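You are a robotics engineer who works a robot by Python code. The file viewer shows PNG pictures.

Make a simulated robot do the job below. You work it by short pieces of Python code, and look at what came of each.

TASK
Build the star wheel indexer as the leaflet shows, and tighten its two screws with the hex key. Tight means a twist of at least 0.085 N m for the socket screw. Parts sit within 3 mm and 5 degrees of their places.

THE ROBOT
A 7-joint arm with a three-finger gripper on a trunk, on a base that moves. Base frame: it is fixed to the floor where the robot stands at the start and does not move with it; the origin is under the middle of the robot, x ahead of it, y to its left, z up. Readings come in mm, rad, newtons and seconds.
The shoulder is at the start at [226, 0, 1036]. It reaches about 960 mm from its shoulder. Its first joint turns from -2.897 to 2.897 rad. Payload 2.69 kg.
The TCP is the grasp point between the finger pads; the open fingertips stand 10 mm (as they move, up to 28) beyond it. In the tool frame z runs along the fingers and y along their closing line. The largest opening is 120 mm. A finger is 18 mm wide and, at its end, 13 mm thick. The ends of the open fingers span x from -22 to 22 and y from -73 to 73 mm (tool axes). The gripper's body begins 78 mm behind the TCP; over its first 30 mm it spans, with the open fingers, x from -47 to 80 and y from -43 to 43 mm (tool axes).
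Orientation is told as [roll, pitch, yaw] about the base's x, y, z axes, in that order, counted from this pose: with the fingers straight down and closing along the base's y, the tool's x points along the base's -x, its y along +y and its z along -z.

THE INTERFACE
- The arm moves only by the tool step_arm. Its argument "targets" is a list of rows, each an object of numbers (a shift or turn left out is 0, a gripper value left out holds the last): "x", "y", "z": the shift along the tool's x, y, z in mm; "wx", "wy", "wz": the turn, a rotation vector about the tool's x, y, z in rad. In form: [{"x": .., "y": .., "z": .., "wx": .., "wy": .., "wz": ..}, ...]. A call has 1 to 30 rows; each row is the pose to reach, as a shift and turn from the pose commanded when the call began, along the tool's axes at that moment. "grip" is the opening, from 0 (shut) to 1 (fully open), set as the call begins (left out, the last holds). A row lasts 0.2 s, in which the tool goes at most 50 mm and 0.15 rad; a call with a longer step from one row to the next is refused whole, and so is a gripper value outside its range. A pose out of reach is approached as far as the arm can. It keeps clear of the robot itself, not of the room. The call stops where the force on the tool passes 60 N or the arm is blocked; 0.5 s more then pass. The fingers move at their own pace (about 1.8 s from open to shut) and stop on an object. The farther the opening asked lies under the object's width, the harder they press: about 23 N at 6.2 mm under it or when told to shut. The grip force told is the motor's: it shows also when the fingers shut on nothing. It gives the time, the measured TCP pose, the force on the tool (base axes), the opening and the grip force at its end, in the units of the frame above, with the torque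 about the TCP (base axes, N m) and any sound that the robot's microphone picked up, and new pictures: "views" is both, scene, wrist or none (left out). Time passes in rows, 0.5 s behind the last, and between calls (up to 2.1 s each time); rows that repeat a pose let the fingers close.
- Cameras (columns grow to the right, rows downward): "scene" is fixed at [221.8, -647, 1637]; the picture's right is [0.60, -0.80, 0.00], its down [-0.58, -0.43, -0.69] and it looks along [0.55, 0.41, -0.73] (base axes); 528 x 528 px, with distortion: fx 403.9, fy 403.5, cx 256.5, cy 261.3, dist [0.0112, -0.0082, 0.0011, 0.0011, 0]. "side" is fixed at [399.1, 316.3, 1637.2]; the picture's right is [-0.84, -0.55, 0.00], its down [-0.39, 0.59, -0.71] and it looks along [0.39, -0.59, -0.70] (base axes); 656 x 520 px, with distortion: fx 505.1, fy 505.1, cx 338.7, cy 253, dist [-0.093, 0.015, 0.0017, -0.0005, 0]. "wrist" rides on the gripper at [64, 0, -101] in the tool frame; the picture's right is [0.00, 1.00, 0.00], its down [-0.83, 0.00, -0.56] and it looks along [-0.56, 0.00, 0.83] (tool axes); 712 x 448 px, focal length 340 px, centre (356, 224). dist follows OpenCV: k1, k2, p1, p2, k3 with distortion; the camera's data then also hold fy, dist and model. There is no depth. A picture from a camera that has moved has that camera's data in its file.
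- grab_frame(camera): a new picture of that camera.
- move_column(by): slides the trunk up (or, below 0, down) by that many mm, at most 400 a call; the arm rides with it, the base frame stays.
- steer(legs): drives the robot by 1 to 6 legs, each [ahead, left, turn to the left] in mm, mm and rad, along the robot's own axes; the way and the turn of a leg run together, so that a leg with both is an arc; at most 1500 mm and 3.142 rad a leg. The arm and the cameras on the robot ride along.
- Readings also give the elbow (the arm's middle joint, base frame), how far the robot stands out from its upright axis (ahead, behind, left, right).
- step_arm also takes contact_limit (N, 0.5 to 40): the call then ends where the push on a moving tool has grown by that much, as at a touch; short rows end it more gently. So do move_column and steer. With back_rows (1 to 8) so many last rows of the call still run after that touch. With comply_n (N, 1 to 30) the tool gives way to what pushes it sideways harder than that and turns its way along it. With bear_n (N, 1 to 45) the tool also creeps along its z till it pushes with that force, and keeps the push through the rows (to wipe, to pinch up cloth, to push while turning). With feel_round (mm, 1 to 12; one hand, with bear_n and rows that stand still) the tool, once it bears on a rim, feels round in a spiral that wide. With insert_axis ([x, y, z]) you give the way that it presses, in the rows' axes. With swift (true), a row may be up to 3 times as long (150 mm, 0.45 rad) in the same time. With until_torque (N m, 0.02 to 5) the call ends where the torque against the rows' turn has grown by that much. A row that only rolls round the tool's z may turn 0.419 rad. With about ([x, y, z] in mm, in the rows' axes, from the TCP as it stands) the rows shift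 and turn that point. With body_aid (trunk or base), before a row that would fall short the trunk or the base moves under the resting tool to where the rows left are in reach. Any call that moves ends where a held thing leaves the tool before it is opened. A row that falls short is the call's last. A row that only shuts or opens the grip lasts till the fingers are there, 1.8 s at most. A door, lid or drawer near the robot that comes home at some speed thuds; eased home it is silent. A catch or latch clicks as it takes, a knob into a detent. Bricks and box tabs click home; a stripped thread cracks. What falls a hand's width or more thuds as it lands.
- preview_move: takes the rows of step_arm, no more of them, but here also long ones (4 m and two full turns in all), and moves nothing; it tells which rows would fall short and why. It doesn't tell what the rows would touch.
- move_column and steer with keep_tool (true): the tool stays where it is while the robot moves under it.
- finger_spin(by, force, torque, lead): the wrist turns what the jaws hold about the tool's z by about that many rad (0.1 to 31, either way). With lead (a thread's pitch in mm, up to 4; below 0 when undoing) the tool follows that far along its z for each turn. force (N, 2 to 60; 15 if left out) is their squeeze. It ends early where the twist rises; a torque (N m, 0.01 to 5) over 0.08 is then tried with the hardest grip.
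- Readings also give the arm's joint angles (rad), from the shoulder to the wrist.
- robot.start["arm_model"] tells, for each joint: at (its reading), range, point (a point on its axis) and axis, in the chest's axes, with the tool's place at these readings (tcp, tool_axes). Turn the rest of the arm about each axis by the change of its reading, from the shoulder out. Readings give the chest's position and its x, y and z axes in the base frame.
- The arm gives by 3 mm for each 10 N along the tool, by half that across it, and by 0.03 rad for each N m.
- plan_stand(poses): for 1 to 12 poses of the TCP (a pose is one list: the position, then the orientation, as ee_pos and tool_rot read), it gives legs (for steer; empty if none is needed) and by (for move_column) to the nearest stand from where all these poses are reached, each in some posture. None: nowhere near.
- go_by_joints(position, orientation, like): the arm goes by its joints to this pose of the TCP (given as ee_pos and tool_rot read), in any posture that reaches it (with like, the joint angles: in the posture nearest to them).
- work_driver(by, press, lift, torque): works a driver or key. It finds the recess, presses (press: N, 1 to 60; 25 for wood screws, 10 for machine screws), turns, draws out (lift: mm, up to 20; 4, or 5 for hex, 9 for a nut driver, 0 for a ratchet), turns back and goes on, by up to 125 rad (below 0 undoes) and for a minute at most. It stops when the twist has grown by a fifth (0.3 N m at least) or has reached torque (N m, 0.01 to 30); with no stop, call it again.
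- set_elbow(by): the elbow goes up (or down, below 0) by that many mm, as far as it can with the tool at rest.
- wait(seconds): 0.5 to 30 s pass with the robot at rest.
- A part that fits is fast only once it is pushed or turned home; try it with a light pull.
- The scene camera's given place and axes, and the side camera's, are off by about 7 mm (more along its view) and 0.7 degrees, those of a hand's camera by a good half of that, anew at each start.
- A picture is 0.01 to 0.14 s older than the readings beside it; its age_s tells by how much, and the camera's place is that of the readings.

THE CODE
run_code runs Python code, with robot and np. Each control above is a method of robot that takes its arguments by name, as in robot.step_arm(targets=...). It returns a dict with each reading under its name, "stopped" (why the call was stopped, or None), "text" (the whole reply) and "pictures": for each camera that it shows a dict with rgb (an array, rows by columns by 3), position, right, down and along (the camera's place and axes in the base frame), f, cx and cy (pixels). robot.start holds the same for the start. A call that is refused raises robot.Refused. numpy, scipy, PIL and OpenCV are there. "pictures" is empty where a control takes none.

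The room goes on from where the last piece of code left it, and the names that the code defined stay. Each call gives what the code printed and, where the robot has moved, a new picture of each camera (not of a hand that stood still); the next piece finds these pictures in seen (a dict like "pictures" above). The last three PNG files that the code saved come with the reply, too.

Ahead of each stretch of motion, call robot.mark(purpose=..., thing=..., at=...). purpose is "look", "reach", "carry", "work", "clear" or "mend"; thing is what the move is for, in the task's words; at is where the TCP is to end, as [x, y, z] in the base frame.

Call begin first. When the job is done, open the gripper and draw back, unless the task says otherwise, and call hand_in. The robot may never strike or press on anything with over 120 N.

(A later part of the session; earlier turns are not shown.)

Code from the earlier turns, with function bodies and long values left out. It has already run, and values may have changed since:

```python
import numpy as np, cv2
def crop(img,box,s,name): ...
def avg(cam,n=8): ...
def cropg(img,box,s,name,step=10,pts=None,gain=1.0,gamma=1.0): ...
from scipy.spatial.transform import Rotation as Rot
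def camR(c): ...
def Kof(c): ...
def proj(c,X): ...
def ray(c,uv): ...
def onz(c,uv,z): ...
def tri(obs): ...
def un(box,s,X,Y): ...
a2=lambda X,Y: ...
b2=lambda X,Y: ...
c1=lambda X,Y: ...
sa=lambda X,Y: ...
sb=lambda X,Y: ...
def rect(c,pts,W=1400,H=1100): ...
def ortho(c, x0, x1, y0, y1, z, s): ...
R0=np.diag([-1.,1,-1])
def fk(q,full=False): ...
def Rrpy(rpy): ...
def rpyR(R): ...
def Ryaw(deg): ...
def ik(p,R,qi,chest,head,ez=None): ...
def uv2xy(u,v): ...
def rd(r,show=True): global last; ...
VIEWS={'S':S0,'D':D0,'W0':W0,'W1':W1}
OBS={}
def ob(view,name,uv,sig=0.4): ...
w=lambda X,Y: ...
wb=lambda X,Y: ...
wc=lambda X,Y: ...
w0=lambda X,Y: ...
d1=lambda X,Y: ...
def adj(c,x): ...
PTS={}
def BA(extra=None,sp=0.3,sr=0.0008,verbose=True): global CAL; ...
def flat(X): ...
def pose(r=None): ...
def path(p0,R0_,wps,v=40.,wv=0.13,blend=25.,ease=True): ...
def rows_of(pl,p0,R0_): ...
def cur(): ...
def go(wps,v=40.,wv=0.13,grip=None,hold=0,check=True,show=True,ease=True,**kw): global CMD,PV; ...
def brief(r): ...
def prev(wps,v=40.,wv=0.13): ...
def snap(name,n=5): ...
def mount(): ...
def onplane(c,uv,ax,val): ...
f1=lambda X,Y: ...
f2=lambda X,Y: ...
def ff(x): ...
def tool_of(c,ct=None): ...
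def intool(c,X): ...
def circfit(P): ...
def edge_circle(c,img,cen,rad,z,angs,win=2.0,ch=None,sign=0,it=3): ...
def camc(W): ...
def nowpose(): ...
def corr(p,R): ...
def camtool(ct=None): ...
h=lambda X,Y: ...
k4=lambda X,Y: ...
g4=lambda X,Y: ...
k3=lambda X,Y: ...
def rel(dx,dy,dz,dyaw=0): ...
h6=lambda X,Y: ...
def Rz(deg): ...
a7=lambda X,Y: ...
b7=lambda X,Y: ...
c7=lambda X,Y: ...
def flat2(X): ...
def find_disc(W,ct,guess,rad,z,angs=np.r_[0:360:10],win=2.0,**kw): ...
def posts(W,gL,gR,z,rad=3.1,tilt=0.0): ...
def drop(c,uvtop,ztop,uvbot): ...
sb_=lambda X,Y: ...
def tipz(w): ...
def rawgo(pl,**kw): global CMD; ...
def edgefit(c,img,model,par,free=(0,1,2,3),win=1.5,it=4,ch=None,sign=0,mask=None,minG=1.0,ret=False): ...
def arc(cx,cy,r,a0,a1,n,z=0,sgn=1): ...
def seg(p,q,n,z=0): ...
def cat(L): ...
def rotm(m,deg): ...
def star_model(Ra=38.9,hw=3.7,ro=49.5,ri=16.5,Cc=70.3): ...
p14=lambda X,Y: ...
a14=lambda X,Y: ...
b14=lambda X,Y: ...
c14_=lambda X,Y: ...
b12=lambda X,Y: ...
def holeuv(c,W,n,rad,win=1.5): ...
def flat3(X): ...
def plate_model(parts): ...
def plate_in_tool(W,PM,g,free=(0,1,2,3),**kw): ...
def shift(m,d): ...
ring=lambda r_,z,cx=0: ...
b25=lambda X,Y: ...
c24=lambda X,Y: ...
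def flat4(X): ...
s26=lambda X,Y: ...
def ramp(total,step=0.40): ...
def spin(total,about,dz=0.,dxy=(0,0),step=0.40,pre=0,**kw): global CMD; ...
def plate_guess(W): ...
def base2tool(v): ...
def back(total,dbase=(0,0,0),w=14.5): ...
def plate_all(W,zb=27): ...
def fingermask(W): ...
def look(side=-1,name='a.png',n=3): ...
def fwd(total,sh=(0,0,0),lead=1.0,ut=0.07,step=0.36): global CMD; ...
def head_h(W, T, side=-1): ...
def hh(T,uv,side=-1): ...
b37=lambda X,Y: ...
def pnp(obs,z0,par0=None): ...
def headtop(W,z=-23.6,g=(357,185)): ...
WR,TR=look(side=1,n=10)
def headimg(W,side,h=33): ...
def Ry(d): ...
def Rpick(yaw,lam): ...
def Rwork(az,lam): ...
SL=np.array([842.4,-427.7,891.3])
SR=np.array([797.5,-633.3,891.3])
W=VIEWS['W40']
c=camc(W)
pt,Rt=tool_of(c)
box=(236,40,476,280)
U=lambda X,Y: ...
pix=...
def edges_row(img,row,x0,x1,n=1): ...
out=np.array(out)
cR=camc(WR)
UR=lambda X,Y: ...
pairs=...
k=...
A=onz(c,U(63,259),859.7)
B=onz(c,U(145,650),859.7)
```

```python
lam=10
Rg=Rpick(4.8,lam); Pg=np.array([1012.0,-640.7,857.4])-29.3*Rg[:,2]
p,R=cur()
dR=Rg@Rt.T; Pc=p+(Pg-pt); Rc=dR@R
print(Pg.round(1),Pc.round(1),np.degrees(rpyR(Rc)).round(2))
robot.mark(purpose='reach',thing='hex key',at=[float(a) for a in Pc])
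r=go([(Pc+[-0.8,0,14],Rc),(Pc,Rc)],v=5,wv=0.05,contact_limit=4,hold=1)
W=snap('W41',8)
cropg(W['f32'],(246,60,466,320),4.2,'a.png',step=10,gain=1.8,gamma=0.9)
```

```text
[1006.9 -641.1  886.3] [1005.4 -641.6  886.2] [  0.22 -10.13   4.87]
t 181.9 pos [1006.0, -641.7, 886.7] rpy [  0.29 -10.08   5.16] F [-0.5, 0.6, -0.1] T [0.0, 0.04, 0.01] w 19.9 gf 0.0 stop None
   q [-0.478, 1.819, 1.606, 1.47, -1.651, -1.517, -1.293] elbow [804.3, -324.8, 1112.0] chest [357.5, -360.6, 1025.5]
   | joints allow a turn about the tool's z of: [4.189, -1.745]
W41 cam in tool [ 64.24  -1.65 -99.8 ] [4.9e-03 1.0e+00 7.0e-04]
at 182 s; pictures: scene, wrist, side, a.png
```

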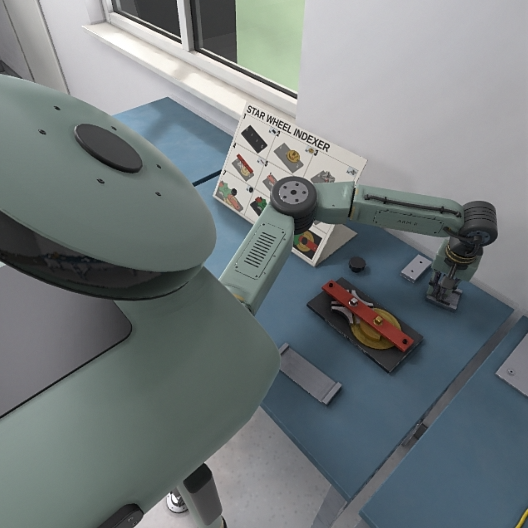

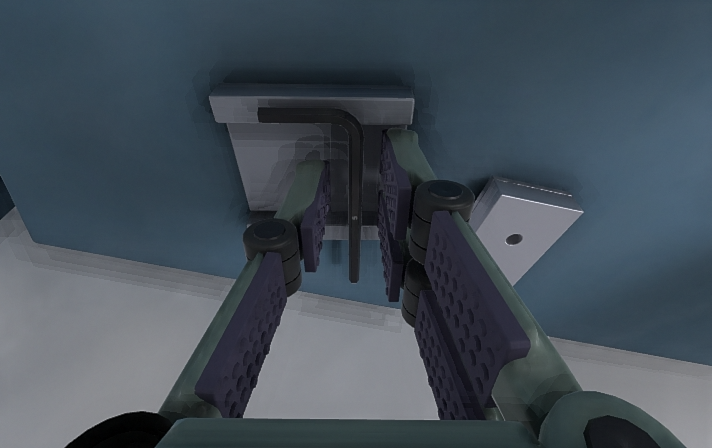

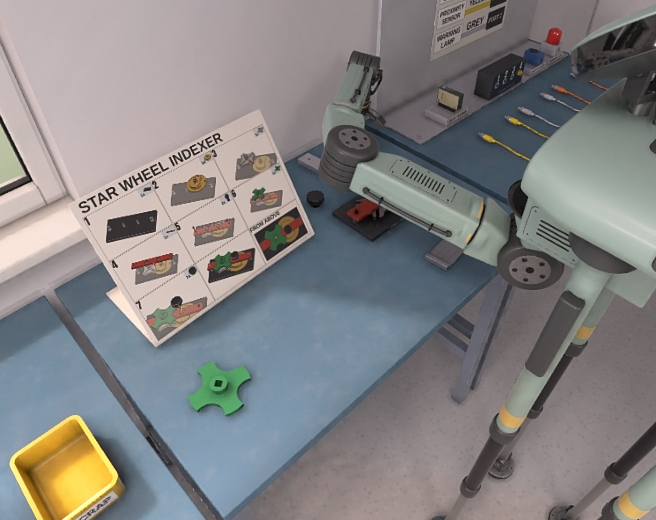

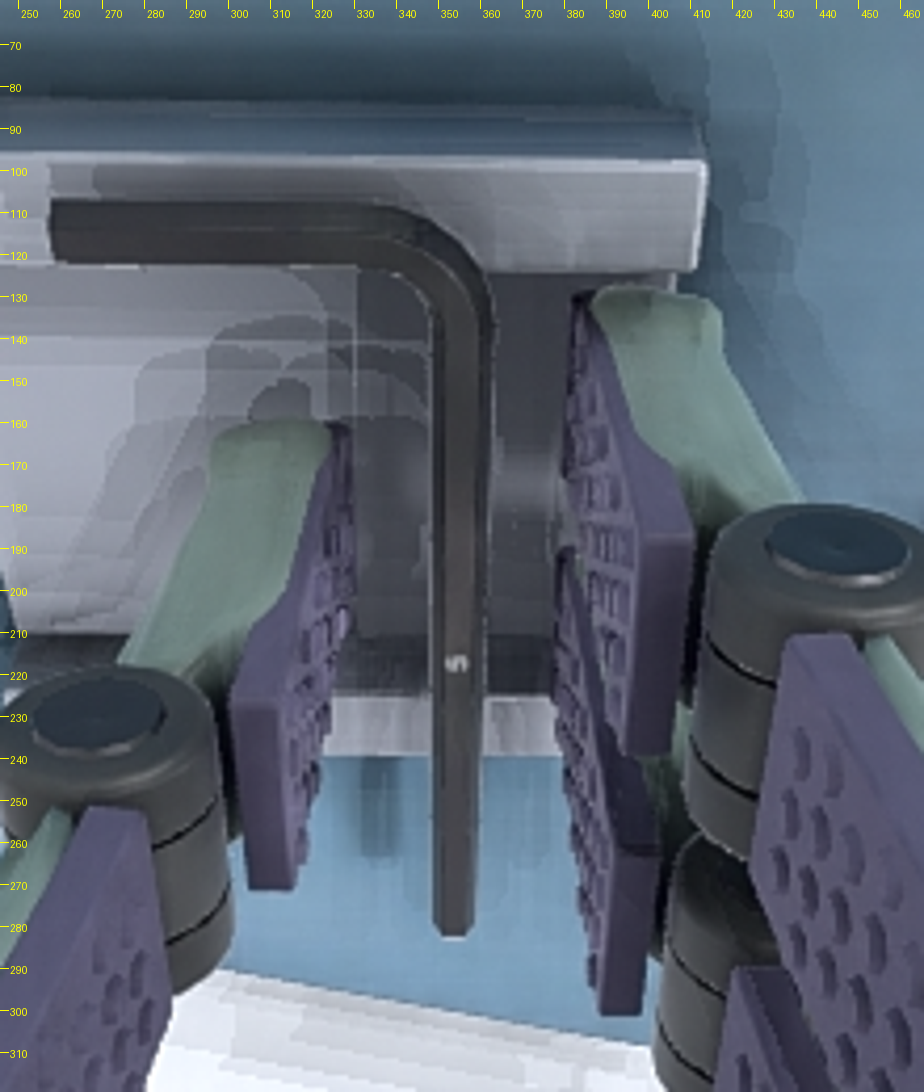

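```python
W1_=VIEWS['W41']; c1=camc(W1_); p1,R1=tool_of(c1); print(p1.round(2),np.degrees(rpyR(R1)).round(2))
U1=lambda X,Y: un((246,60,466,320),4.2,X,Y)
for k,a,b in [('rk5',U(809,197),U1(708,162)),('rk6',U(795,289),U1(696,270)),('short',(286.0,96.7),U1(52,246)),('five',U(563,637),U1(456,663)),('tip',(356.8,237.0),U1(453,936))]:
    X,e=tri([(c,np.array(a)),(c1,np.array(b))]); print(k,X.round(1),e)
for zt in (864.8,865.4,866):
    five=onz(c1,U1(456,663),zt); tip=onz(c1,U1(453,936),zt); sh=onz(c1,U1(52,246),zt)
    print(zt,'five',intool(c1,five).round(2),'tip axis',intool(c1,tip-[0,0,2.5]).round(2),'short',intool(c1,sh-[0,0,2.5]).round(2), 'len',np.linalg.norm(tip-sh).round(2),np.linalg.norm(onz(c,(356.8,237.0),zt)-onz(c,(286.0,96.7),zt)).round(2))
p,R=cur()
r=rawgo([(p,R)]*4,grip=0.0)
W=snap('W42',8)
cropg(W['f32'],(246,60,466,320),4.2,'a.png',step=10,gain=1.8,gamma=0.9)
```

```text
[1006.51 -642.22  885.86] [  0.19 -10.02   5.1 ]
rk5 [ 964.3 -629.5  882.5] [array([-1. ,  0.1]), array([ 1.3, -0.2])]
rk6 [ 969.5 -629.7  887. ] [array([-1. ,  0.2]), array([ 1.3, -0.3])]
short [ 978.5 -674.4  875.8] [array([ 0.7, -1.4]), array([-0.8,  1.7])]
five [1015.2 -641.2  877.6] [array([-0.2, -1.7]), array([0.3, 2.1])]
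tip [1083.4 -634.8  857.4] [array([-0.9, -0.9]), array([1.1, 1.1])]
864.8 five [-1.563e+01 -1.000e-02  2.415e+01] tip axis [-61.1   -0.2   34.72] short [ 29.47 -32.67  18.61] len 97.55 98.43
865.4 five [-1.519e+01 -1.000e-02  2.346e+01] tip axis [-60.4   -0.2   33.99] short [ 29.66 -32.48  17.97] len 97.01 97.97
866 five [-1.474e+01 -1.000e-02  2.277e+01] tip axis [-59.7   -0.2   33.25] short [ 29.86 -32.3   17.33] len 96.46 97.52
t 183.2 pos [1006.1, -641.7, 886.6] rpy [  0.23 -10.14   4.64] F [0.2, 0.2, -0.6] T [0.0, 0.0, 0.01] w 6.3 gf 21.9 stop None
   q [-0.48, 1.819, 1.606, 1.47, -1.649, -1.517, -1.285] elbow [802.8, -320.6, 1112.6] chest [357.4, -360.5, 1025.5]
   | mean force: [-0.29, 0.0, -0.03]
   | joints allow a turn about the tool's z of: [4.189, -1.745]
W42 cam in tool [  63.41   -1.21 -100.95] [ 5.7e-03  1.0e+00 -3.0e-04]
at 183 s; pictures: scene, wrist, side, a.png
```

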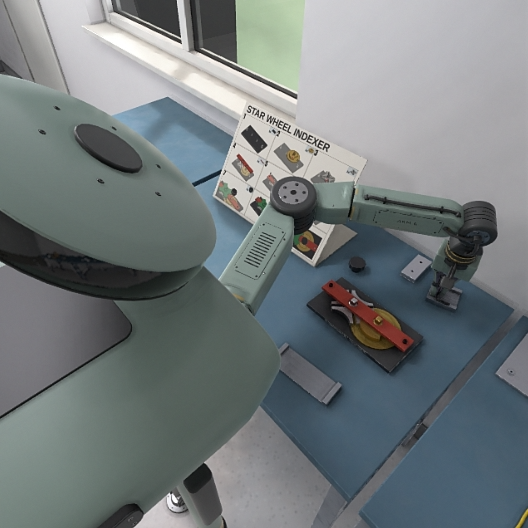

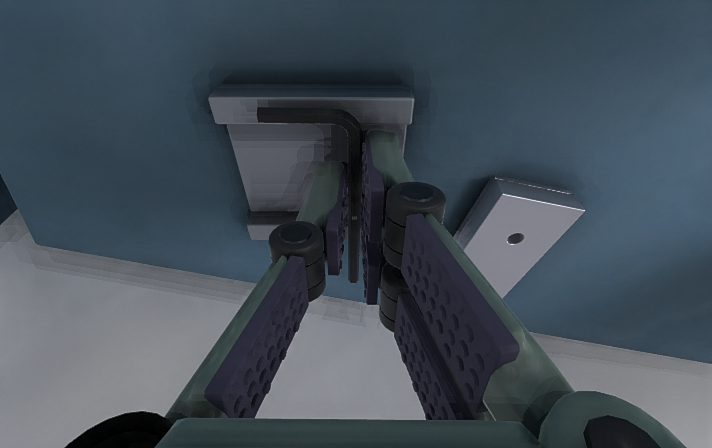

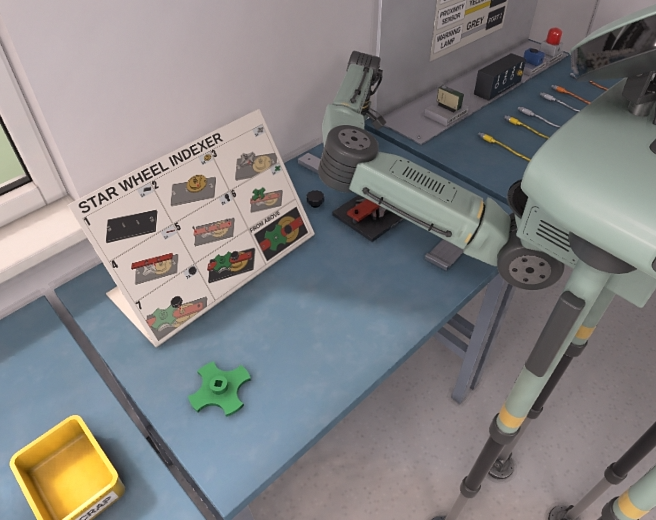

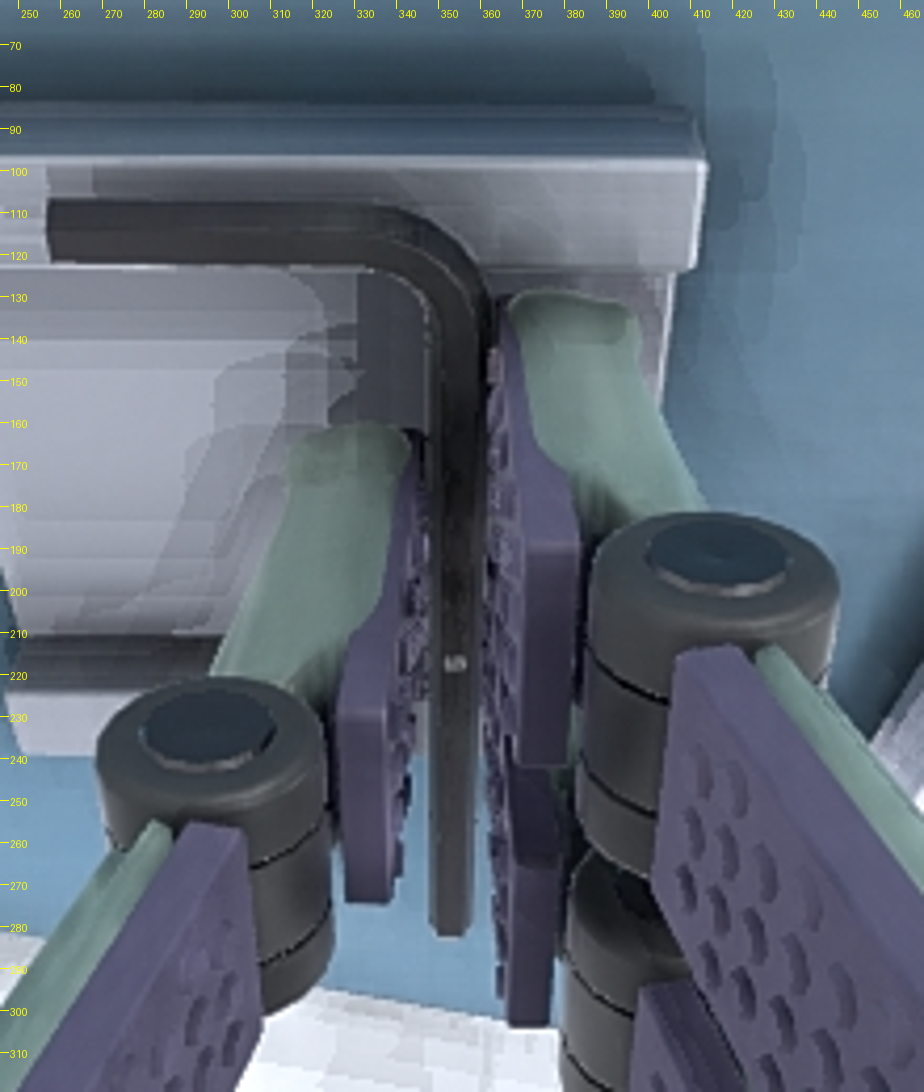

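```python
KEYGRIP=dict(p=cur()[0].copy(),R=cur()[1].copy(),ee=np.array(last['ee_pos']),cam=tool_of(camc(VIEWS['W42'])))
tipT=np.array([-61.8,-0.3,35.5]); lam=10
axT=np.array([-np.cos(np.radians(lam)),0,np.sin(np.radians(lam))])
chest=np.array(last['chest position']); head=last['robot x, y, heading'][2]; qn=np.array(last['joint angles'])
Rc_=Rz(np.degrees(head)); nU=np.array([0.9786,-0.2056,0])
def fkw(q):
    p,R,pts,_=fk(q,True); return Rc_@p+chest,Rc_@R,(Rc_@pts.T).T+chest
for nm,S_,azs in (('L',SL,range(-48,-121,-10)),('R',SR,range(-88,-171,-10))):
    qi=np.array([-1.9,1.8,1.6,2.3,0.3,0.5,1.3])
    for az in list(azs):
        R=Rwork(az,lam); P=S_-R@tipT
        qq,e,el=ik(P,R,qi,chest,head,1110); qi=qq
        print(nm,az,P.round(0),qq.round(2),round(e,1),el.round(0),'wrist',(P-235*R[:,2]).round(0))
R=Rwork(-58,lam); P=SL+[0,0,60]-R@tipT
qe,e,el=ik(P,R,np.array([-1.9,1.8,1.6,2.3,0.3,0.5,1.3]),chest,head,1110)
for Ps,Rs_ in [(np.array([985,-640,990.]),Rpick(10,10)),(np.array([950,-600,1000.]),Rpick(40,0))]:
    qs,e,el=ik(Ps,Rs_,qn,chest,head,1130); print('start',qs.round(2),'end',qe.round(2))
    for t in np.linspace(0,1,11):
        p,R,pts=fkw(qs+(qe-qs)*t); tp=p+R@tipT
        print(round(t,1),'tcp',p.round(0),'u',round(nU@p-588.8),'tip',tp.round(0),'z',R[:,2].round(2),'wr',(p-235*R[:,2]).round(0),'el',pts[3].round(0))
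```

```text
L -48 [ 826. -410.  958.] [-2.08  1.59  1.68  2.57  0.65  0.19  1.02] 8.8 [ 382.  -27. 1028.] wrist [ 671. -238.  999.]
L -58 [ 829. -407.  958.] [-2.01  1.8   1.75  2.47 -0.26  0.37  1.91] 0.0 [ 410.  -31. 1100.] wrist [ 707. -211.  999.]
L -68 [ 833. -405.  958.] [-1.92  1.83  1.77  2.33 -0.22  0.6   1.88] 0.0 [ 442.  -30. 1110.] wrist [ 746. -191.  999.]
L -78 [ 837. -404.  958.] [-1.82  1.83  1.79  2.19 -0.16  0.81  1.85] 0.0 [ 478.  -31. 1110.] wrist [ 789. -178.  999.]
L -88 [ 841. -403.  958.] [-1.71  1.83  1.81  2.05 -0.13  1.    1.85] 0.0 [ 517.  -35. 1110.] wrist [ 833. -172.  999.]
L -98 [ 845. -404.  958.] [-1.58  1.83  1.83  1.92 -0.11  1.19  1.86] 0.0 [ 558.  -45. 1110.] wrist [ 878. -174.  999.]
L -108 [ 850. -405.  958.] [-1.46  1.84  1.86  1.78 -0.09  1.37  1.88] 0.0 [ 600.  -61. 1110.] wrist [ 921. -184.  999.]
L -118 [ 854. -406.  958.] [-1.33  1.84  1.9   1.66 -0.08  1.55  1.91] 0.0 [ 639.  -82. 1110.] wrist [ 962. -202.  999.]
R -88 [ 796. -609.  958.] [-1.38  1.81  1.76  2.38 -0.33  0.37  1.95] 0.0 [ 625.  -72. 1103.] wrist [ 788. -378.  999.]
R -98 [ 801. -609.  958.] [-1.3   1.83  1.78  2.23 -0.25  0.6   1.89] 0.0 [ 649.  -89. 1110.] wrist [ 833. -380.  999.]
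R -108 [ 805. -610.  958.] [-1.2   1.83  1.8   2.09 -0.19  0.82  1.85] 0.0 [ 677. -109. 1110.] wrist [ 876. -390.  999.]
R -118 [ 809. -612.  958.] [-1.09  1.83  1.83  1.94 -0.15  1.02  1.85] 0.0 [ 706. -135. 1110.] wrist [ 917. -407.  999.]
R -128 [ 812. -614.  958.] [-0.97  1.83  1.86  1.8  -0.13  1.22  1.86] 0.0 [ 734. -167. 1110.] wrist [ 955. -432.  999.]
R -138 [ 815. -617.  958.] [-0.84  1.84  1.9   1.65 -0.12  1.41  1.89] 0.0 [ 759. -204. 1110.] wrist [ 987. -462.  999.]
R -148 [ 818. -620.  958.] [-0.7   1.84  1.94  1.51 -0.11  1.6   1.92] 0.0 [ 780. -246. 1110.] wrist [1014. -498.  999.]
R -158 [ 820. -624.  958.] [-0.57  1.85  2.    1.38 -0.11  1.78  1.97] 0.0 [ 795. -290. 1110.] wrist [1034. -537.  999.]
R -168 [ 821. -628.  958.] [-0.43  1.85  2.07  1.25 -0.1   1.95  2.04] 0.0 [ 804. -337. 1109.] wrist [1048. -580.  999.]
start [-0.47  1.85  1.37  1.43 -1.65 -1.77 -1.37] end [-2.06  1.8   1.53  2.46 -0.08  0.4   1.54]
0.0 tcp [ 985. -640.  990.] u 507 tip [1051. -629.  966.] z [ 0.17  0.03 -0.98] wr [ 945. -647. 1221.] el [ 797. -330. 1131.]
0.1 tcp [1045. -597.  989.] u 557 tip [1116. -602.  980.] z [ 0.39 -0.04 -0.92] wr [ 954. -587. 1205.] el [ 785. -276. 1129.]
0.2 tcp [1092. -550.  999.] u 593 tip [1159. -573. 1006.] z [ 0.59 -0.1  -0.8 ] wr [ 954. -527. 1187.] el [ 765. -224. 1126.]
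0.3 tcp [1120. -504. 1016.] u 611 tip [1176. -545. 1035.] z [ 0.74 -0.15 -0.65] wr [ 946. -469. 1170.] el [ 737. -177. 1124.]
0.4 tcp [1128. -464. 1037.] u 611 tip [1167. -520. 1056.] z [ 0.84 -0.21 -0.49] wr [ 930. -413. 1152.] el [ 701. -134. 1121.]
0.5 tcp [1116. -432. 1055.] u 592 tip [1137. -499. 1065.] z [ 0.89 -0.3  -0.34] wr [ 906. -362. 1135.] el [ 659.  -98. 1119.]
0.6 tcp [1085. -411. 1067.] u 557 tip [1091. -481. 1060.] z [ 0.89 -0.4  -0.21] wr [ 875. -317. 1118.] el [ 612.  -69. 1117.]
0.7 tcp [1038. -400. 1070.] u 509 tip [1035. -465. 1042.] z [ 0.85 -0.51 -0.13] wr [ 838. -279. 1101.] el [ 560.  -47. 1114.]
0.8 tcp [ 977. -397. 1062.] u 449 tip [ 974. -450. 1015.] z [ 0.77 -0.64 -0.1 ] wr [ 797. -248. 1086.] el [ 506.  -34. 1112.]
0.9 tcp [ 907. -400. 1045.] u 381 tip [ 909. -437.  983.] z [ 0.66 -0.75 -0.12] wr [ 753. -225. 1072.] el [ 450.  -30. 1109.]
1.0 tcp [ 829. -407. 1018.] u 307 tip [ 842. -428.  951.] z [ 0.52 -0.84 -0.17] wr [ 707. -211. 1059.] el [ 394.  -35. 1107.]
start [-0.57  1.84  1.32  1.48 -1.83 -1.84 -1.89] end [-2.06  1.8   1.53  2.46 -0.08  0.4   1.54]
0.0 tcp [ 950. -600. 1000.] u 464 tip [ 998. -561.  964.] z [ 0. -0. -1.] wr [ 950. -600. 1235.] el [ 790. -293. 1131.]
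0.1 tcp [1011. -563.  990.] u 516 tip [1074. -539.  968.] z [ 0.25 -0.07 -0.97] wr [ 953. -546. 1217.] el [ 773. -244. 1129.]
0.2 tcp [1062. -520.  994.] u 557 tip [1133. -514.  992.] z [ 0.48 -0.12 -0.87] wr [ 949. -492. 1198.] el [ 750. -198. 1126.]
0.3 tcp [1096. -476. 1009.] u 582 tip [1163. -492. 1026.] z [ 0.67 -0.15 -0.72] wr [ 938. -440. 1179.] el [ 720. -156. 1124.]
0.4 tcp [1110. -438. 1030.] u 588 tip [1163. -477. 1058.] z [ 0.81 -0.2  -0.55] wr [ 920. -391. 1160.] el [ 685. -119. 1122.]
0.5 tcp [1104. -409. 1051.] u 575 tip [1137. -468. 1075.] z [ 0.88 -0.27 -0.38] wr [ 896. -346. 1141.] el [ 644.  -87. 1119.]
0.6 tcp [1077. -392. 1067.] u 546 tip [1090. -462. 1074.] z [ 0.9  -0.37 -0.24] wr [ 866. -306. 1123.] el [ 598.  -62. 1117.]
0.7 tcp [1033. -386. 1072.] u 502 tip [1033. -455. 1055.] z [ 0.86 -0.49 -0.14] wr [ 831. -272. 1105.] el [ 550.  -44. 1114.]
0.8 tcp [ 975. -389. 1066.] u 446 tip [ 970. -447. 1024.] z [ 0.78 -0.62 -0.1 ] wr [ 792. -244. 1088.] el [ 499.  -33. 1112.]
0.9 tcp [ 906. -397. 1047.] u 380 tip [ 906. -436.  987.] z [ 0.67 -0.74 -0.11] wr [ 750. -224. 1073.] el [ 446.  -30. 1109.]
1.0 tcp [ 829. -407. 1018.] u 307 tip [ 842. -428.  951.] z [ 0.52 -0.84 -0.17] wr [ 707. -211. 1059.] el [ 394.  -35. 1107.]
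at 183 s; pictures: none, as the robot has not moved
```

```python
def Rsw(az,pitch,yaw): return Rz(az)@Ry(-pitch)@Rz(-az)@Rz(yaw)@R0
print(np.abs(Rsw(-58,80,-238)-Rwork(-58,10)).max(), np.abs(Rsw(5,10,5)-Rpick(5,10)).max())
p0,R0c=cur()
wps=[(p0+[0,0,30],R0c),(np.array([985,-643,960.]),Rsw(0,14,-15)),(np.array([955,-625,990.]),Rsw(-12,28,-75)),(np.array([935,-590,1005.]),Rsw(-25,45,-135)),(np.array([920,-545,1012.]),Rsw(-35,62,-185))]
pl=path(p0,R0c,wps,40,0.14); print(len(pl))
qi=qn.copy()
for p,R in pl[::2]+[pl[-1]]:
    qi,e,el=ik(p,R,qi,chest,head,1115); print(p.round(0),'tip',(p+R@tipT).round(0),qi.round(2),round(e,1),el.round(0),'wr',(p-235*R[:,2]).round(0))
qs=qi
R=Rwork(-58,lam); P=SL+[0,0,45]-R@tipT
qe,e,el=ik(P,R,np.array([-1.9,1.8,1.6,2.3,0.3,0.5,1.3]),chest,head,1100); print(qe.round(2))
for t in np.linspace(0,1,11):
    p,R,pts=fkw(qs+(qe-qs)*t); tp=p+R@tipT
    print(round(t,1),'tcp',p.round(0),'u',round(nU@p-588.8),'tip',tp.round(0),'z',R[:,2].round(2),'wr',(p-235*R[:,2]).round(0),'el',pts[3].round(0))
print(robot.preview_move(targets=rows_of(pl[:30],p0,R0c))['text'])
```

```text
3.3306690738754696e-16 4.440892098500626e-16
27
[1005. -642.  898.] tip [1072. -636.  874.] [-0.48  1.82  1.58  1.46 -1.65 -1.54 -1.28] 0.0 [ 801. -324. 1115.] wr [ 964. -646. 1129.]
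[ 994. -642.  940.] tip [1062. -649.  918.] [-0.5   1.81  1.46  1.5  -1.6  -1.64 -1.13] 0.0 [ 800. -318. 1116.] wr [ 945. -645. 1169.]
[ 982. -641.  963.] tip [1047. -664.  944.] [-0.52  1.8   1.38  1.58 -1.55 -1.68 -0.91] 0.0 [ 798. -309. 1115.] wr [ 919. -642. 1189.]
[ 974. -637.  971.] tip [1033. -673.  954.] [-0.56  1.8   1.35  1.67 -1.49 -1.68 -0.7 ] 0.0 [ 795. -297. 1115.] wr [ 896. -635. 1192.]
[ 967. -632.  978.] tip [1015. -681.  962.] [-0.6   1.8   1.32  1.76 -1.45 -1.67 -0.47] 0.0 [ 791. -282. 1115.] wr [ 875. -625. 1195.]
[ 959. -627.  986.] tip [ 995. -686.  969.] [-0.65  1.8   1.29  1.84 -1.42 -1.63 -0.24] 0.0 [ 786. -265. 1115.] wr [ 856. -611. 1196.]
[ 953. -621.  992.] tip [ 975. -685.  972.] [-0.7   1.79  1.27  1.93 -1.38 -1.6  -0.01] 0.0 [ 779. -247. 1115.] wr [ 836. -595. 1195.]
[ 947. -612.  996.] tip [ 958. -678.  971.] [-0.77  1.79  1.26  2.02 -1.32 -1.55  0.21] 0.0 [ 769. -226. 1115.] wr [ 816. -577. 1188.]
[ 942. -603. 1000.] tip [ 941. -667.  969.] [-0.85  1.79  1.25  2.11 -1.28 -1.47  0.44] 0.0 [ 756. -202. 1115.] wr [ 800. -555. 1180.]
[ 937. -594. 1003.] tip [ 925. -653.  966.] [-0.93  1.79  1.25  2.19 -1.25 -1.37  0.69] 0.0 [ 739. -177. 1115.] wr [ 788. -530. 1174.]
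[ 932. -582. 1006.] tip [ 915. -634.  961.] [-1.03  1.79  1.25  2.27 -1.19 -1.26  0.92] 0.0 [ 718. -150. 1115.] wr [ 774. -505. 1162.]
[ 927. -567. 1009.] tip [ 910. -611.  955.] [-1.14  1.79  1.27  2.36 -1.1  -1.13  1.13] 0.0 [ 691. -123. 1115.] wr [ 760. -477. 1146.]
[ 923. -553. 1011.] tip [ 907. -587.  950.] [-1.26  1.79  1.29  2.42 -1.03 -0.96  1.36] 0.0 [ 658.  -96. 1115.] wr [ 752. -445. 1130.]
[ 920. -545. 1012.] tip [ 907. -574.  948.] [-1.34  1.8   1.31  2.44 -1.   -0.85  1.51] 0.0 [ 637.  -82. 1115.] wr [ 750. -426. 1122.]
[ 920. -545. 1012.] tip [ 907. -574.  948.] [-1.34  1.8   1.31  2.44 -1.   -0.85  1.51] 0.0 [ 637.  -82. 1115.] wr [ 750. -426. 1122.]
[-2.05  1.77  1.58  2.47 -0.05  0.39  1.57]
0.0 tcp [ 920. -545. 1012.] u 424 tip [ 907. -574.  948.] z [ 0.72 -0.51 -0.47] wr [ 750. -426. 1122.] el [ 637.  -82. 1115.]
0.1 tcp [ 929. -532. 1023.] u 430 tip [ 921. -562.  959.] z [ 0.74 -0.54 -0.39] wr [ 754. -404. 1115.] el [ 616.  -70. 1113.]
0.2 tcp [ 934. -517. 1033.] u 431 tip [ 930. -549.  969.] z [ 0.75 -0.58 -0.31] wr [ 756. -382. 1107.] el [ 593.  -59. 1111.]
0.3 tcp [ 934. -503. 1041.] u 428 tip [ 934. -535.  977.] z [ 0.75 -0.61 -0.25] wr [ 756. -359. 1099.] el [ 570.  -49. 1110.]
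0.4 tcp [ 929. -488. 1046.] u 421 tip [ 933. -520.  982.] z [ 0.74 -0.64 -0.19] wr [ 755. -337. 1091.] el [ 546.  -41. 1108.]
0.5 tcp [ 921. -474. 1048.] u 410 tip [ 927. -505.  984.] z [ 0.72 -0.68 -0.15] wr [ 751. -315. 1083.] el [ 522.  -35. 1106.]
0.6 tcp [ 908. -460. 1046.] u 395 tip [ 918. -490.  982.] z [ 0.69 -0.71 -0.12] wr [ 746. -293. 1075.] el [ 497.  -31. 1104.]
0.7 tcp [ 893. -447. 1041.] u 377 tip [ 904. -475.  976.] z [ 0.66 -0.75 -0.11] wr [ 739. -271. 1068.] el [ 472.  -29. 1102.]
0.8 tcp [ 874. -433. 1032.] u 356 tip [ 887. -459.  967.] z [ 0.62 -0.78 -0.12] wr [ 730. -250. 1060.] el [ 447.  -28. 1101.]
0.9 tcp [ 853. -420. 1019.] u 332 tip [ 866. -444.  953.] z [ 0.57 -0.81 -0.14] wr [ 719. -230. 1052.] el [ 422.  -29. 1099.]
1.0 tcp [ 829. -407. 1003.] u 307 tip [ 842. -428.  936.] z [ 0.52 -0.84 -0.17] wr [ 707. -211. 1044.] el [ 397.  -32. 1097.]
would fall short: row 26, 27 (row 26: the arm would meet the robot's body; short by 1.0 mm and 0.977 rad; another posture of the arm reaches the last pose; with body_aid the robot looks for a place from which the rows are in reach)
at 183 s; pictures: scene, wrist, side
```

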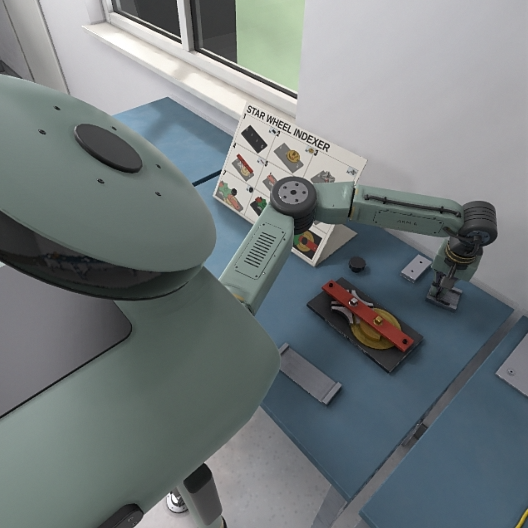

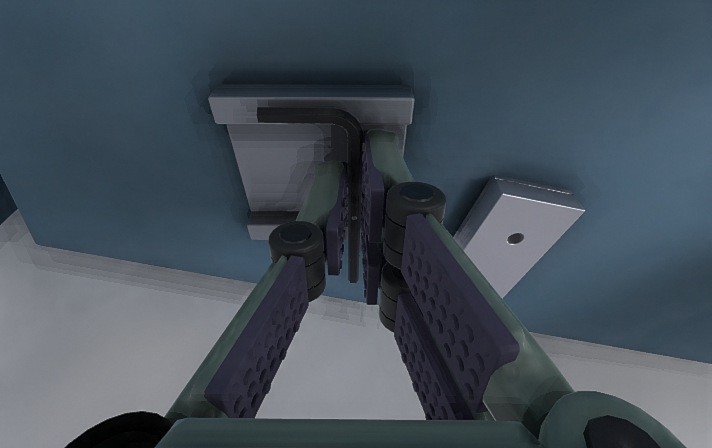

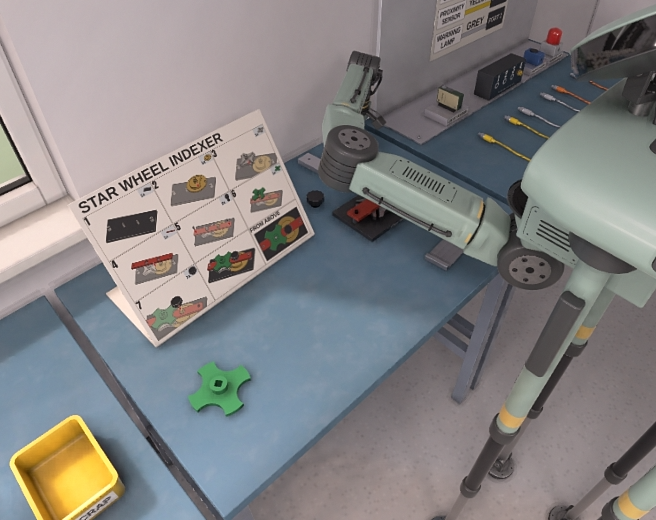

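```python
def P6(P,R): return [float(a) for a in P]+[float(a) for a in rpyR(R)]
for nm,S_,azs in (('L',SL,(-52,-58,-70,-90,-110)),('R',SR,(-88,-118,-140,-160))):
    for az in azs:
        R=Rwork(az,lam); P=S_-R@tipT
        print(nm,az,robot.plan_stand(poses=[P6(P,R),P6(P+[0,0,40],R)])['text'])
wps=[(p0+[0,0,30],R0c),(np.array([985,-643,960.]),Rsw(0,14,-15)),(np.array([955,-625,990.]),Rsw(-12,28,-75)),(np.array([935,-590,1005.]),Rsw(-25,45,-135)),(np.array([926,-562,1010.]),Rsw(-32,56,-168))]
pl=path(p0,R0c,wps,40,0.14); print(len(pl), Rot.from_matrix(R0c.T@pl[-1][1]).magnitude())
print(robot.preview_move(targets=rows_of(pl[:30],p0,R0c))['text'])
print(np.abs(Rrpy(rpyR(Rwork(-58,10)))-Rwork(-58,10)).max(), np.degrees(rpyR(Rwork(-58,10))))
```

```text
L -52 legs: []
by: 0.0
L -58 legs: []
by: 0.0
L -70 legs: []
by: 0.0
L -90 legs: []
by: 0.0
L -110 legs: []
by: 0.0
R -88 legs: []
by: 0.0
R -118 legs: []
by: 0.0
R -140 legs: []
by: 0.0
R -160 legs: [[75.0, 0.0, 0.0]]
by: 0.0
25 2.977229038667231
every row is in reach
3.608224830031759e-16 [  0.  80. 122.]
at 183 s; pictures: scene, wrist, side
```

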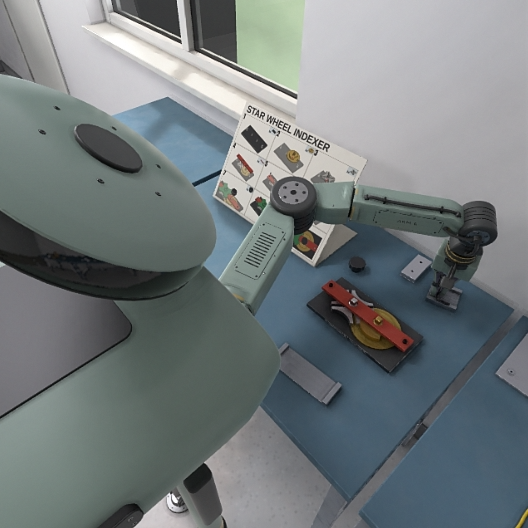

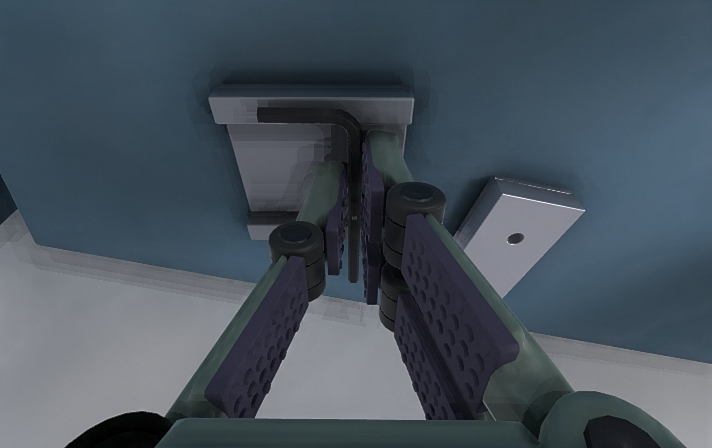

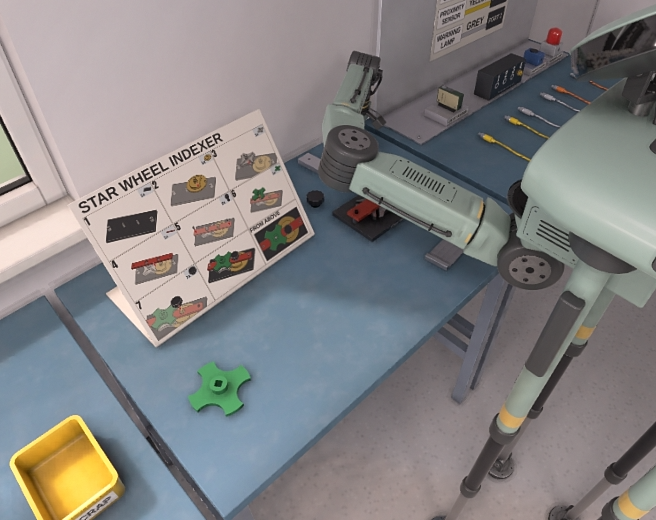

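```python
R=Rwork(-58,lam); P=SL+[0,0,20]-R@tipT
robot.mark(purpose='carry',thing='hex key',at=[float(a) for a in P])
pl=[(p0+[0,0,2.5],R0c),(p0+[0,0,7],R0c)]+path(p0+[0,0,7],R0c,wps,40,0.14); print(len(pl))
r=rawgo(pl)
W=snap('W43',4)
cropg(W['f32'],(246,60,466,320),4.2,'a.png',step=10,gain=1.3,gamma=0.9)
```

```text
26
t 188.8 pos [926.3, -560.6, 1010.6] rpy [  45.84   36.67 -152.18] F [-0.5, 0.7, 0.8] T [0.0, -0.01, -0.01] w 6.3 gf 22.4 stop None
   q [-1.203, 1.778, 1.272, 2.375, -1.105, -1.04, 1.292] elbow [674.2, -105.5, 1112.7] chest [357.6, -360.2, 1026.9]
   | joints allow a turn about the tool's z of: [1.047, -5.061]
W43 cam in tool [  63.5    -0.13 -100.67] [0.0048 1.     0.0017]
at 189 s; pictures: scene, wrist, side, a.png
```

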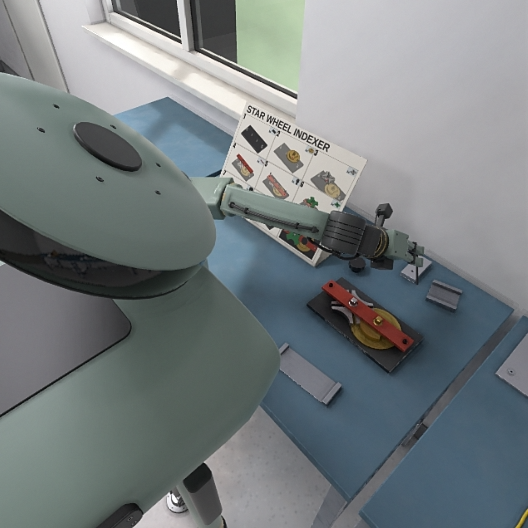

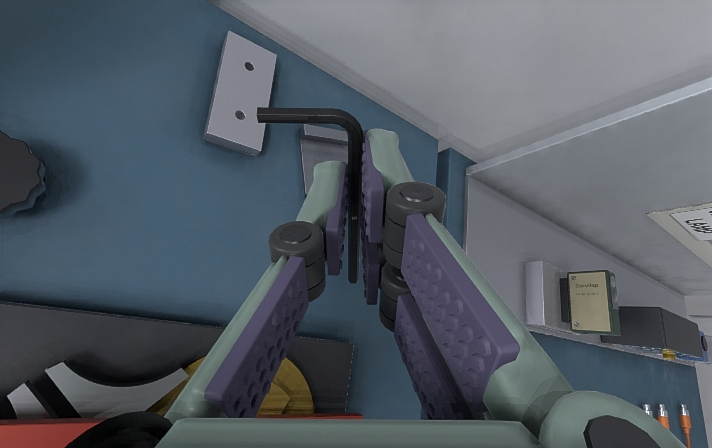

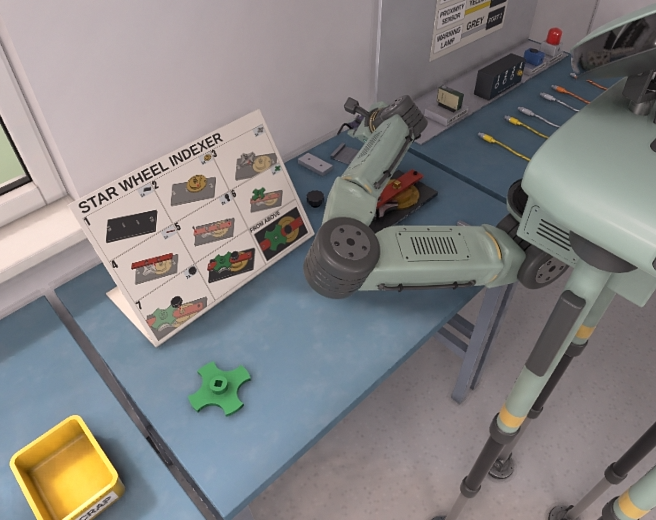

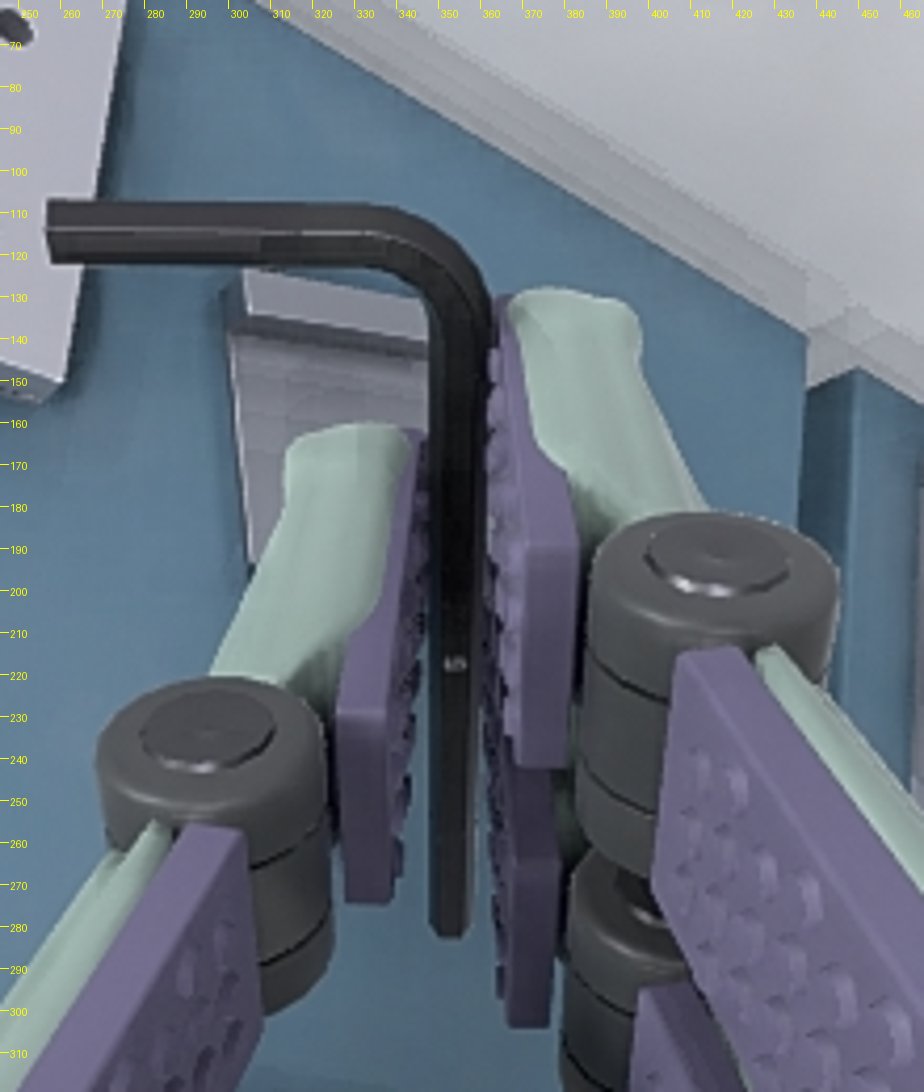

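```python
R=Rwork(-59,lam); P=SL+[0,0,36]-R@tipT
chest=np.array(last['chest position'])
qe,e,el=ik(P,R,np.array([-1.9,1.8,1.6,2.3,0.0,0.5,1.5]),chest,head,1100); print(qe.round(2),el.round(0))
r=rd(robot.go_by_joints(position=[float(a) for a in P],orientation=[float(a) for a in rpyR(R)],like=[float(a) for a in qe]),False); brief(r); CMD=None
print('target',P.round(1))
W=snap('W44',8)
cropg(W['f32'],(0,0,712,448),2,'a.png',step=0,gain=1.2,gamma=0.9)
```

```text
[-2.04  1.78  1.62  2.46 -0.09  0.4   1.64] [ 402.  -31. 1099.]
Traceback (most recent call last):
  File "code100", line 4, in <module>
    r=rd(robot.go_by_joints(position=[float(a) for a in P],orientation=[float(a) for a in rpyR(R)],like=[float(a) for a in qe]),False); brief(r); CMD=None
         ~~~~~~~~~~~~~~~~~~^^^^^^^^^^^^^^^^^^^^^^^^^^^^^^^^^^^^^^^^^^^^^^^^^^^^^^^^^^^^^^^^^^^^^^^^^^^^^^^^^^^^^^^^^^^^^^^^^^^^
Refused: it found no way there; nothing moved
at 189 s; pictures: scene, wrist, side
```

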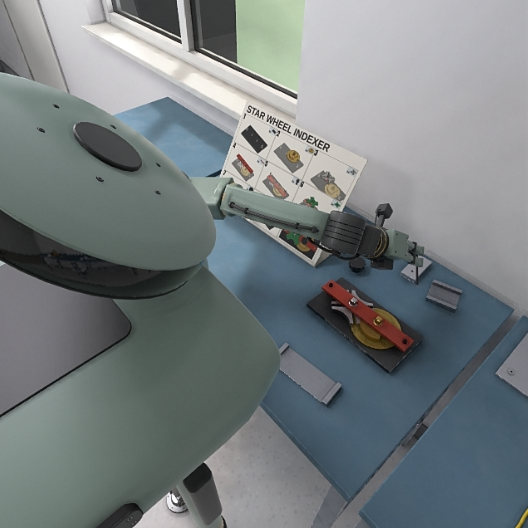

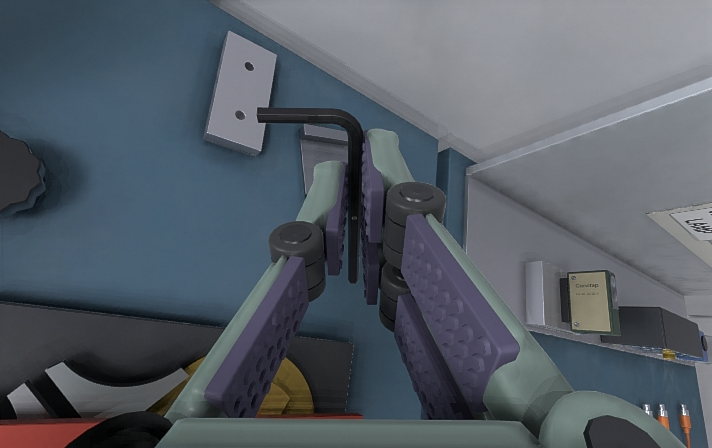

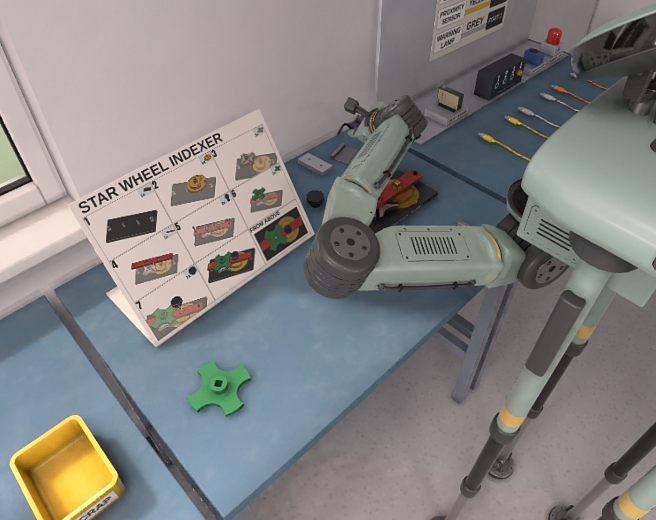

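```python
qs=np.array(last['joint angles']); p0,R0c=cur()
def jpath(qs,qe,n,Pend,Rend):
    a0,b0,_=fkw(qs); a1,b1,_=fkw(qe); out=[]
    e0=p0-a0; e1=Pend-a1; w0=Rot.from_matrix(R0c@b0.T).as_rotvec(); w1=Rot.from_matrix(Rend@b1.T).as_rotvec()
    for t in np.linspace(0,1,n+1)[1:]:
        a,b,_=fkw(qs+(qe-qs)*t); out.append((a+e0*(1-t)+e1*t,Rot.from_rotvec(w0*(1-t)+w1*t).as_matrix()@b))
    return out
pl=jpath(qs,qe,14,P,R)
print(robot.preview_move(targets=rows_of(pl,p0,R0c))['text'])
pl2=pl+[(SL+[0,0,36]-Rwork(az,lam)@tipT,Rwork(az,lam)) for az in range(-65,-116,-7)]
print(robot.preview_move(targets=rows_of(pl2,p0,R0c))['text'])
for az in (-59,-70,-80,-90,-100):
    R_=Rwork(az,lam); P_=SL+[0,0,36]-R_@tipT
    print(az,robot.preview_move(targets=rows_of([(P_,R_)],p0,R0c))['text'])
```

```text
every row is in reach
every row is in reach
-59 every row is in reach
-70 would fall short: row 1 (row 1: joint 7 at its end (1 is at the shoulder); short by 61.0 mm and 0.419 rad; another posture of the arm reaches the last pose; with body_aid the robot looks for a place from which the rows are in reach)
-80 would fall short: row 1 (row 1: joint 7 at its end (1 is at the shoulder); short by 71.0 mm and 0.541 rad; another posture of the arm reaches the last pose; with body_aid the robot looks for a place from which the rows are in reach)
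-90 would fall short: row 1 (row 1: joint 7 at its end (1 is at the shoulder); short by 81.0 mm and 0.681 rad; another posture of the arm reaches the last pose; with body_aid the robot looks for a place from which the rows are in reach)
-100 would fall short: row 1 (row 1: joint 7 at its end (1 is at the shoulder); short by 87.0 mm and 0.803 rad; another posture of the arm reaches the last pose; with body_aid the robot looks for a place from which the rows are in reach)
at 189 s; pictures: scene, wrist, side
```

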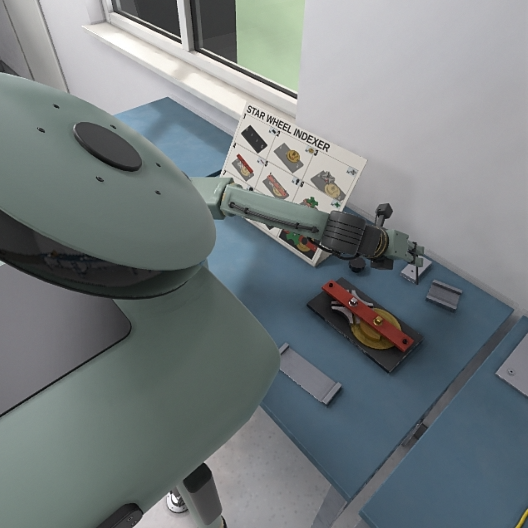

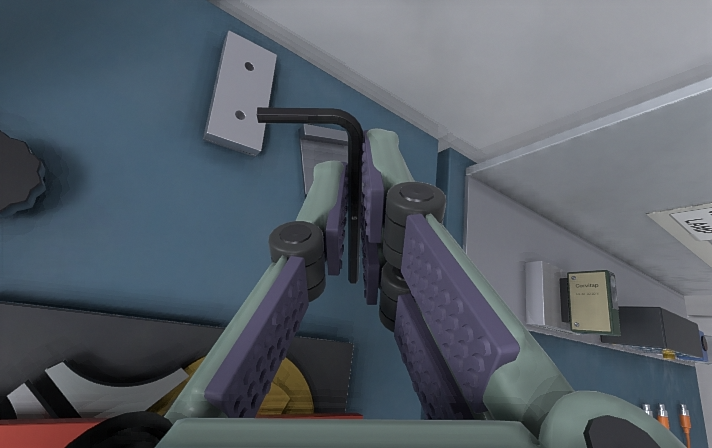

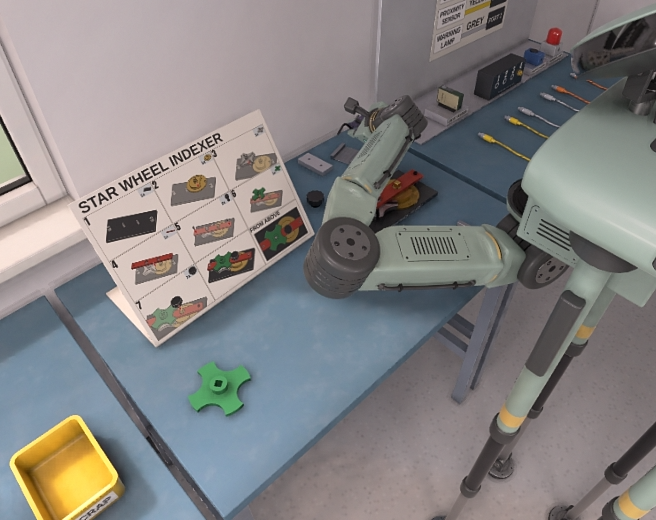

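```python
def jpath2(qs,qe,ts,Pend,Rend):
    p0,R0c=cur(); a0,b0,_=fkw(qs); a1,b1,_=fkw(qe); out=[]
    e0=p0-a0; e1=Pend-a1; w0=Rot.from_matrix(R0c@b0.T).as_rotvec(); w1=Rot.from_matrix(Rend@b1.T).as_rotvec()
    for t in ts:
        a,b,_=fkw(qs+(qe-qs)*t); out.append((a+e0*(1-t)+e1*t,Rot.from_rotvec(w0*(1-t)+w1*t).as_matrix()@b))
    return out
v=np.r_[0.4,0.8,np.ones(11),0.8,0.55,0.3,0.12]; ts=np.cumsum(v)/v.sum()
pl=jpath2(qs,qe,ts,P,R); pl.append(pl[-1])
ext=pl+[(SL+[0,0,36]-Rwork(az,lam)@tipT,Rwork(az,lam)) for az in range(-65,-116,-7)]
t=robot.preview_move(targets=rows_of(ext,p0,R0c))['text']; print(t, min((p+R_@tipT)[2] for p,R_ in pl))
if t.startswith('every'):
    r=rawgo(pl)
    print('target',P.round(1))
    W=snap('W44',8)
    cropg(W['f32'],(0,0,712,448),2,'a.png',step=0,gain=1.2,gamma=0.9)
```

```text
every row is in reach 927.2999881106686
t 192.7 pos [829.5, -405.6, 996.0] rpy [  0.97  80.04 121.81] F [0.2, 0.1, 0.1] T [0.02, 0.02, 0.0] w 6.3 gf 22.5 stop None
   q [-2.026, 1.932, 1.674, 2.454, -0.473, 0.456, 1.993] elbow [408.5, -47.0, 1152.8] chest [357.6, -360.3, 1027.4]
   | joints allow a turn about the tool's z of: [2.618, 0.0]
target [ 829.7 -407.1  994.3]
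W44 cam in tool [ 64.55  -0.59 -99.65] [ 3.2e-03  1.0e+00 -5.0e-04]
at 193 s; pictures: scene, wrist, side, a.png
```

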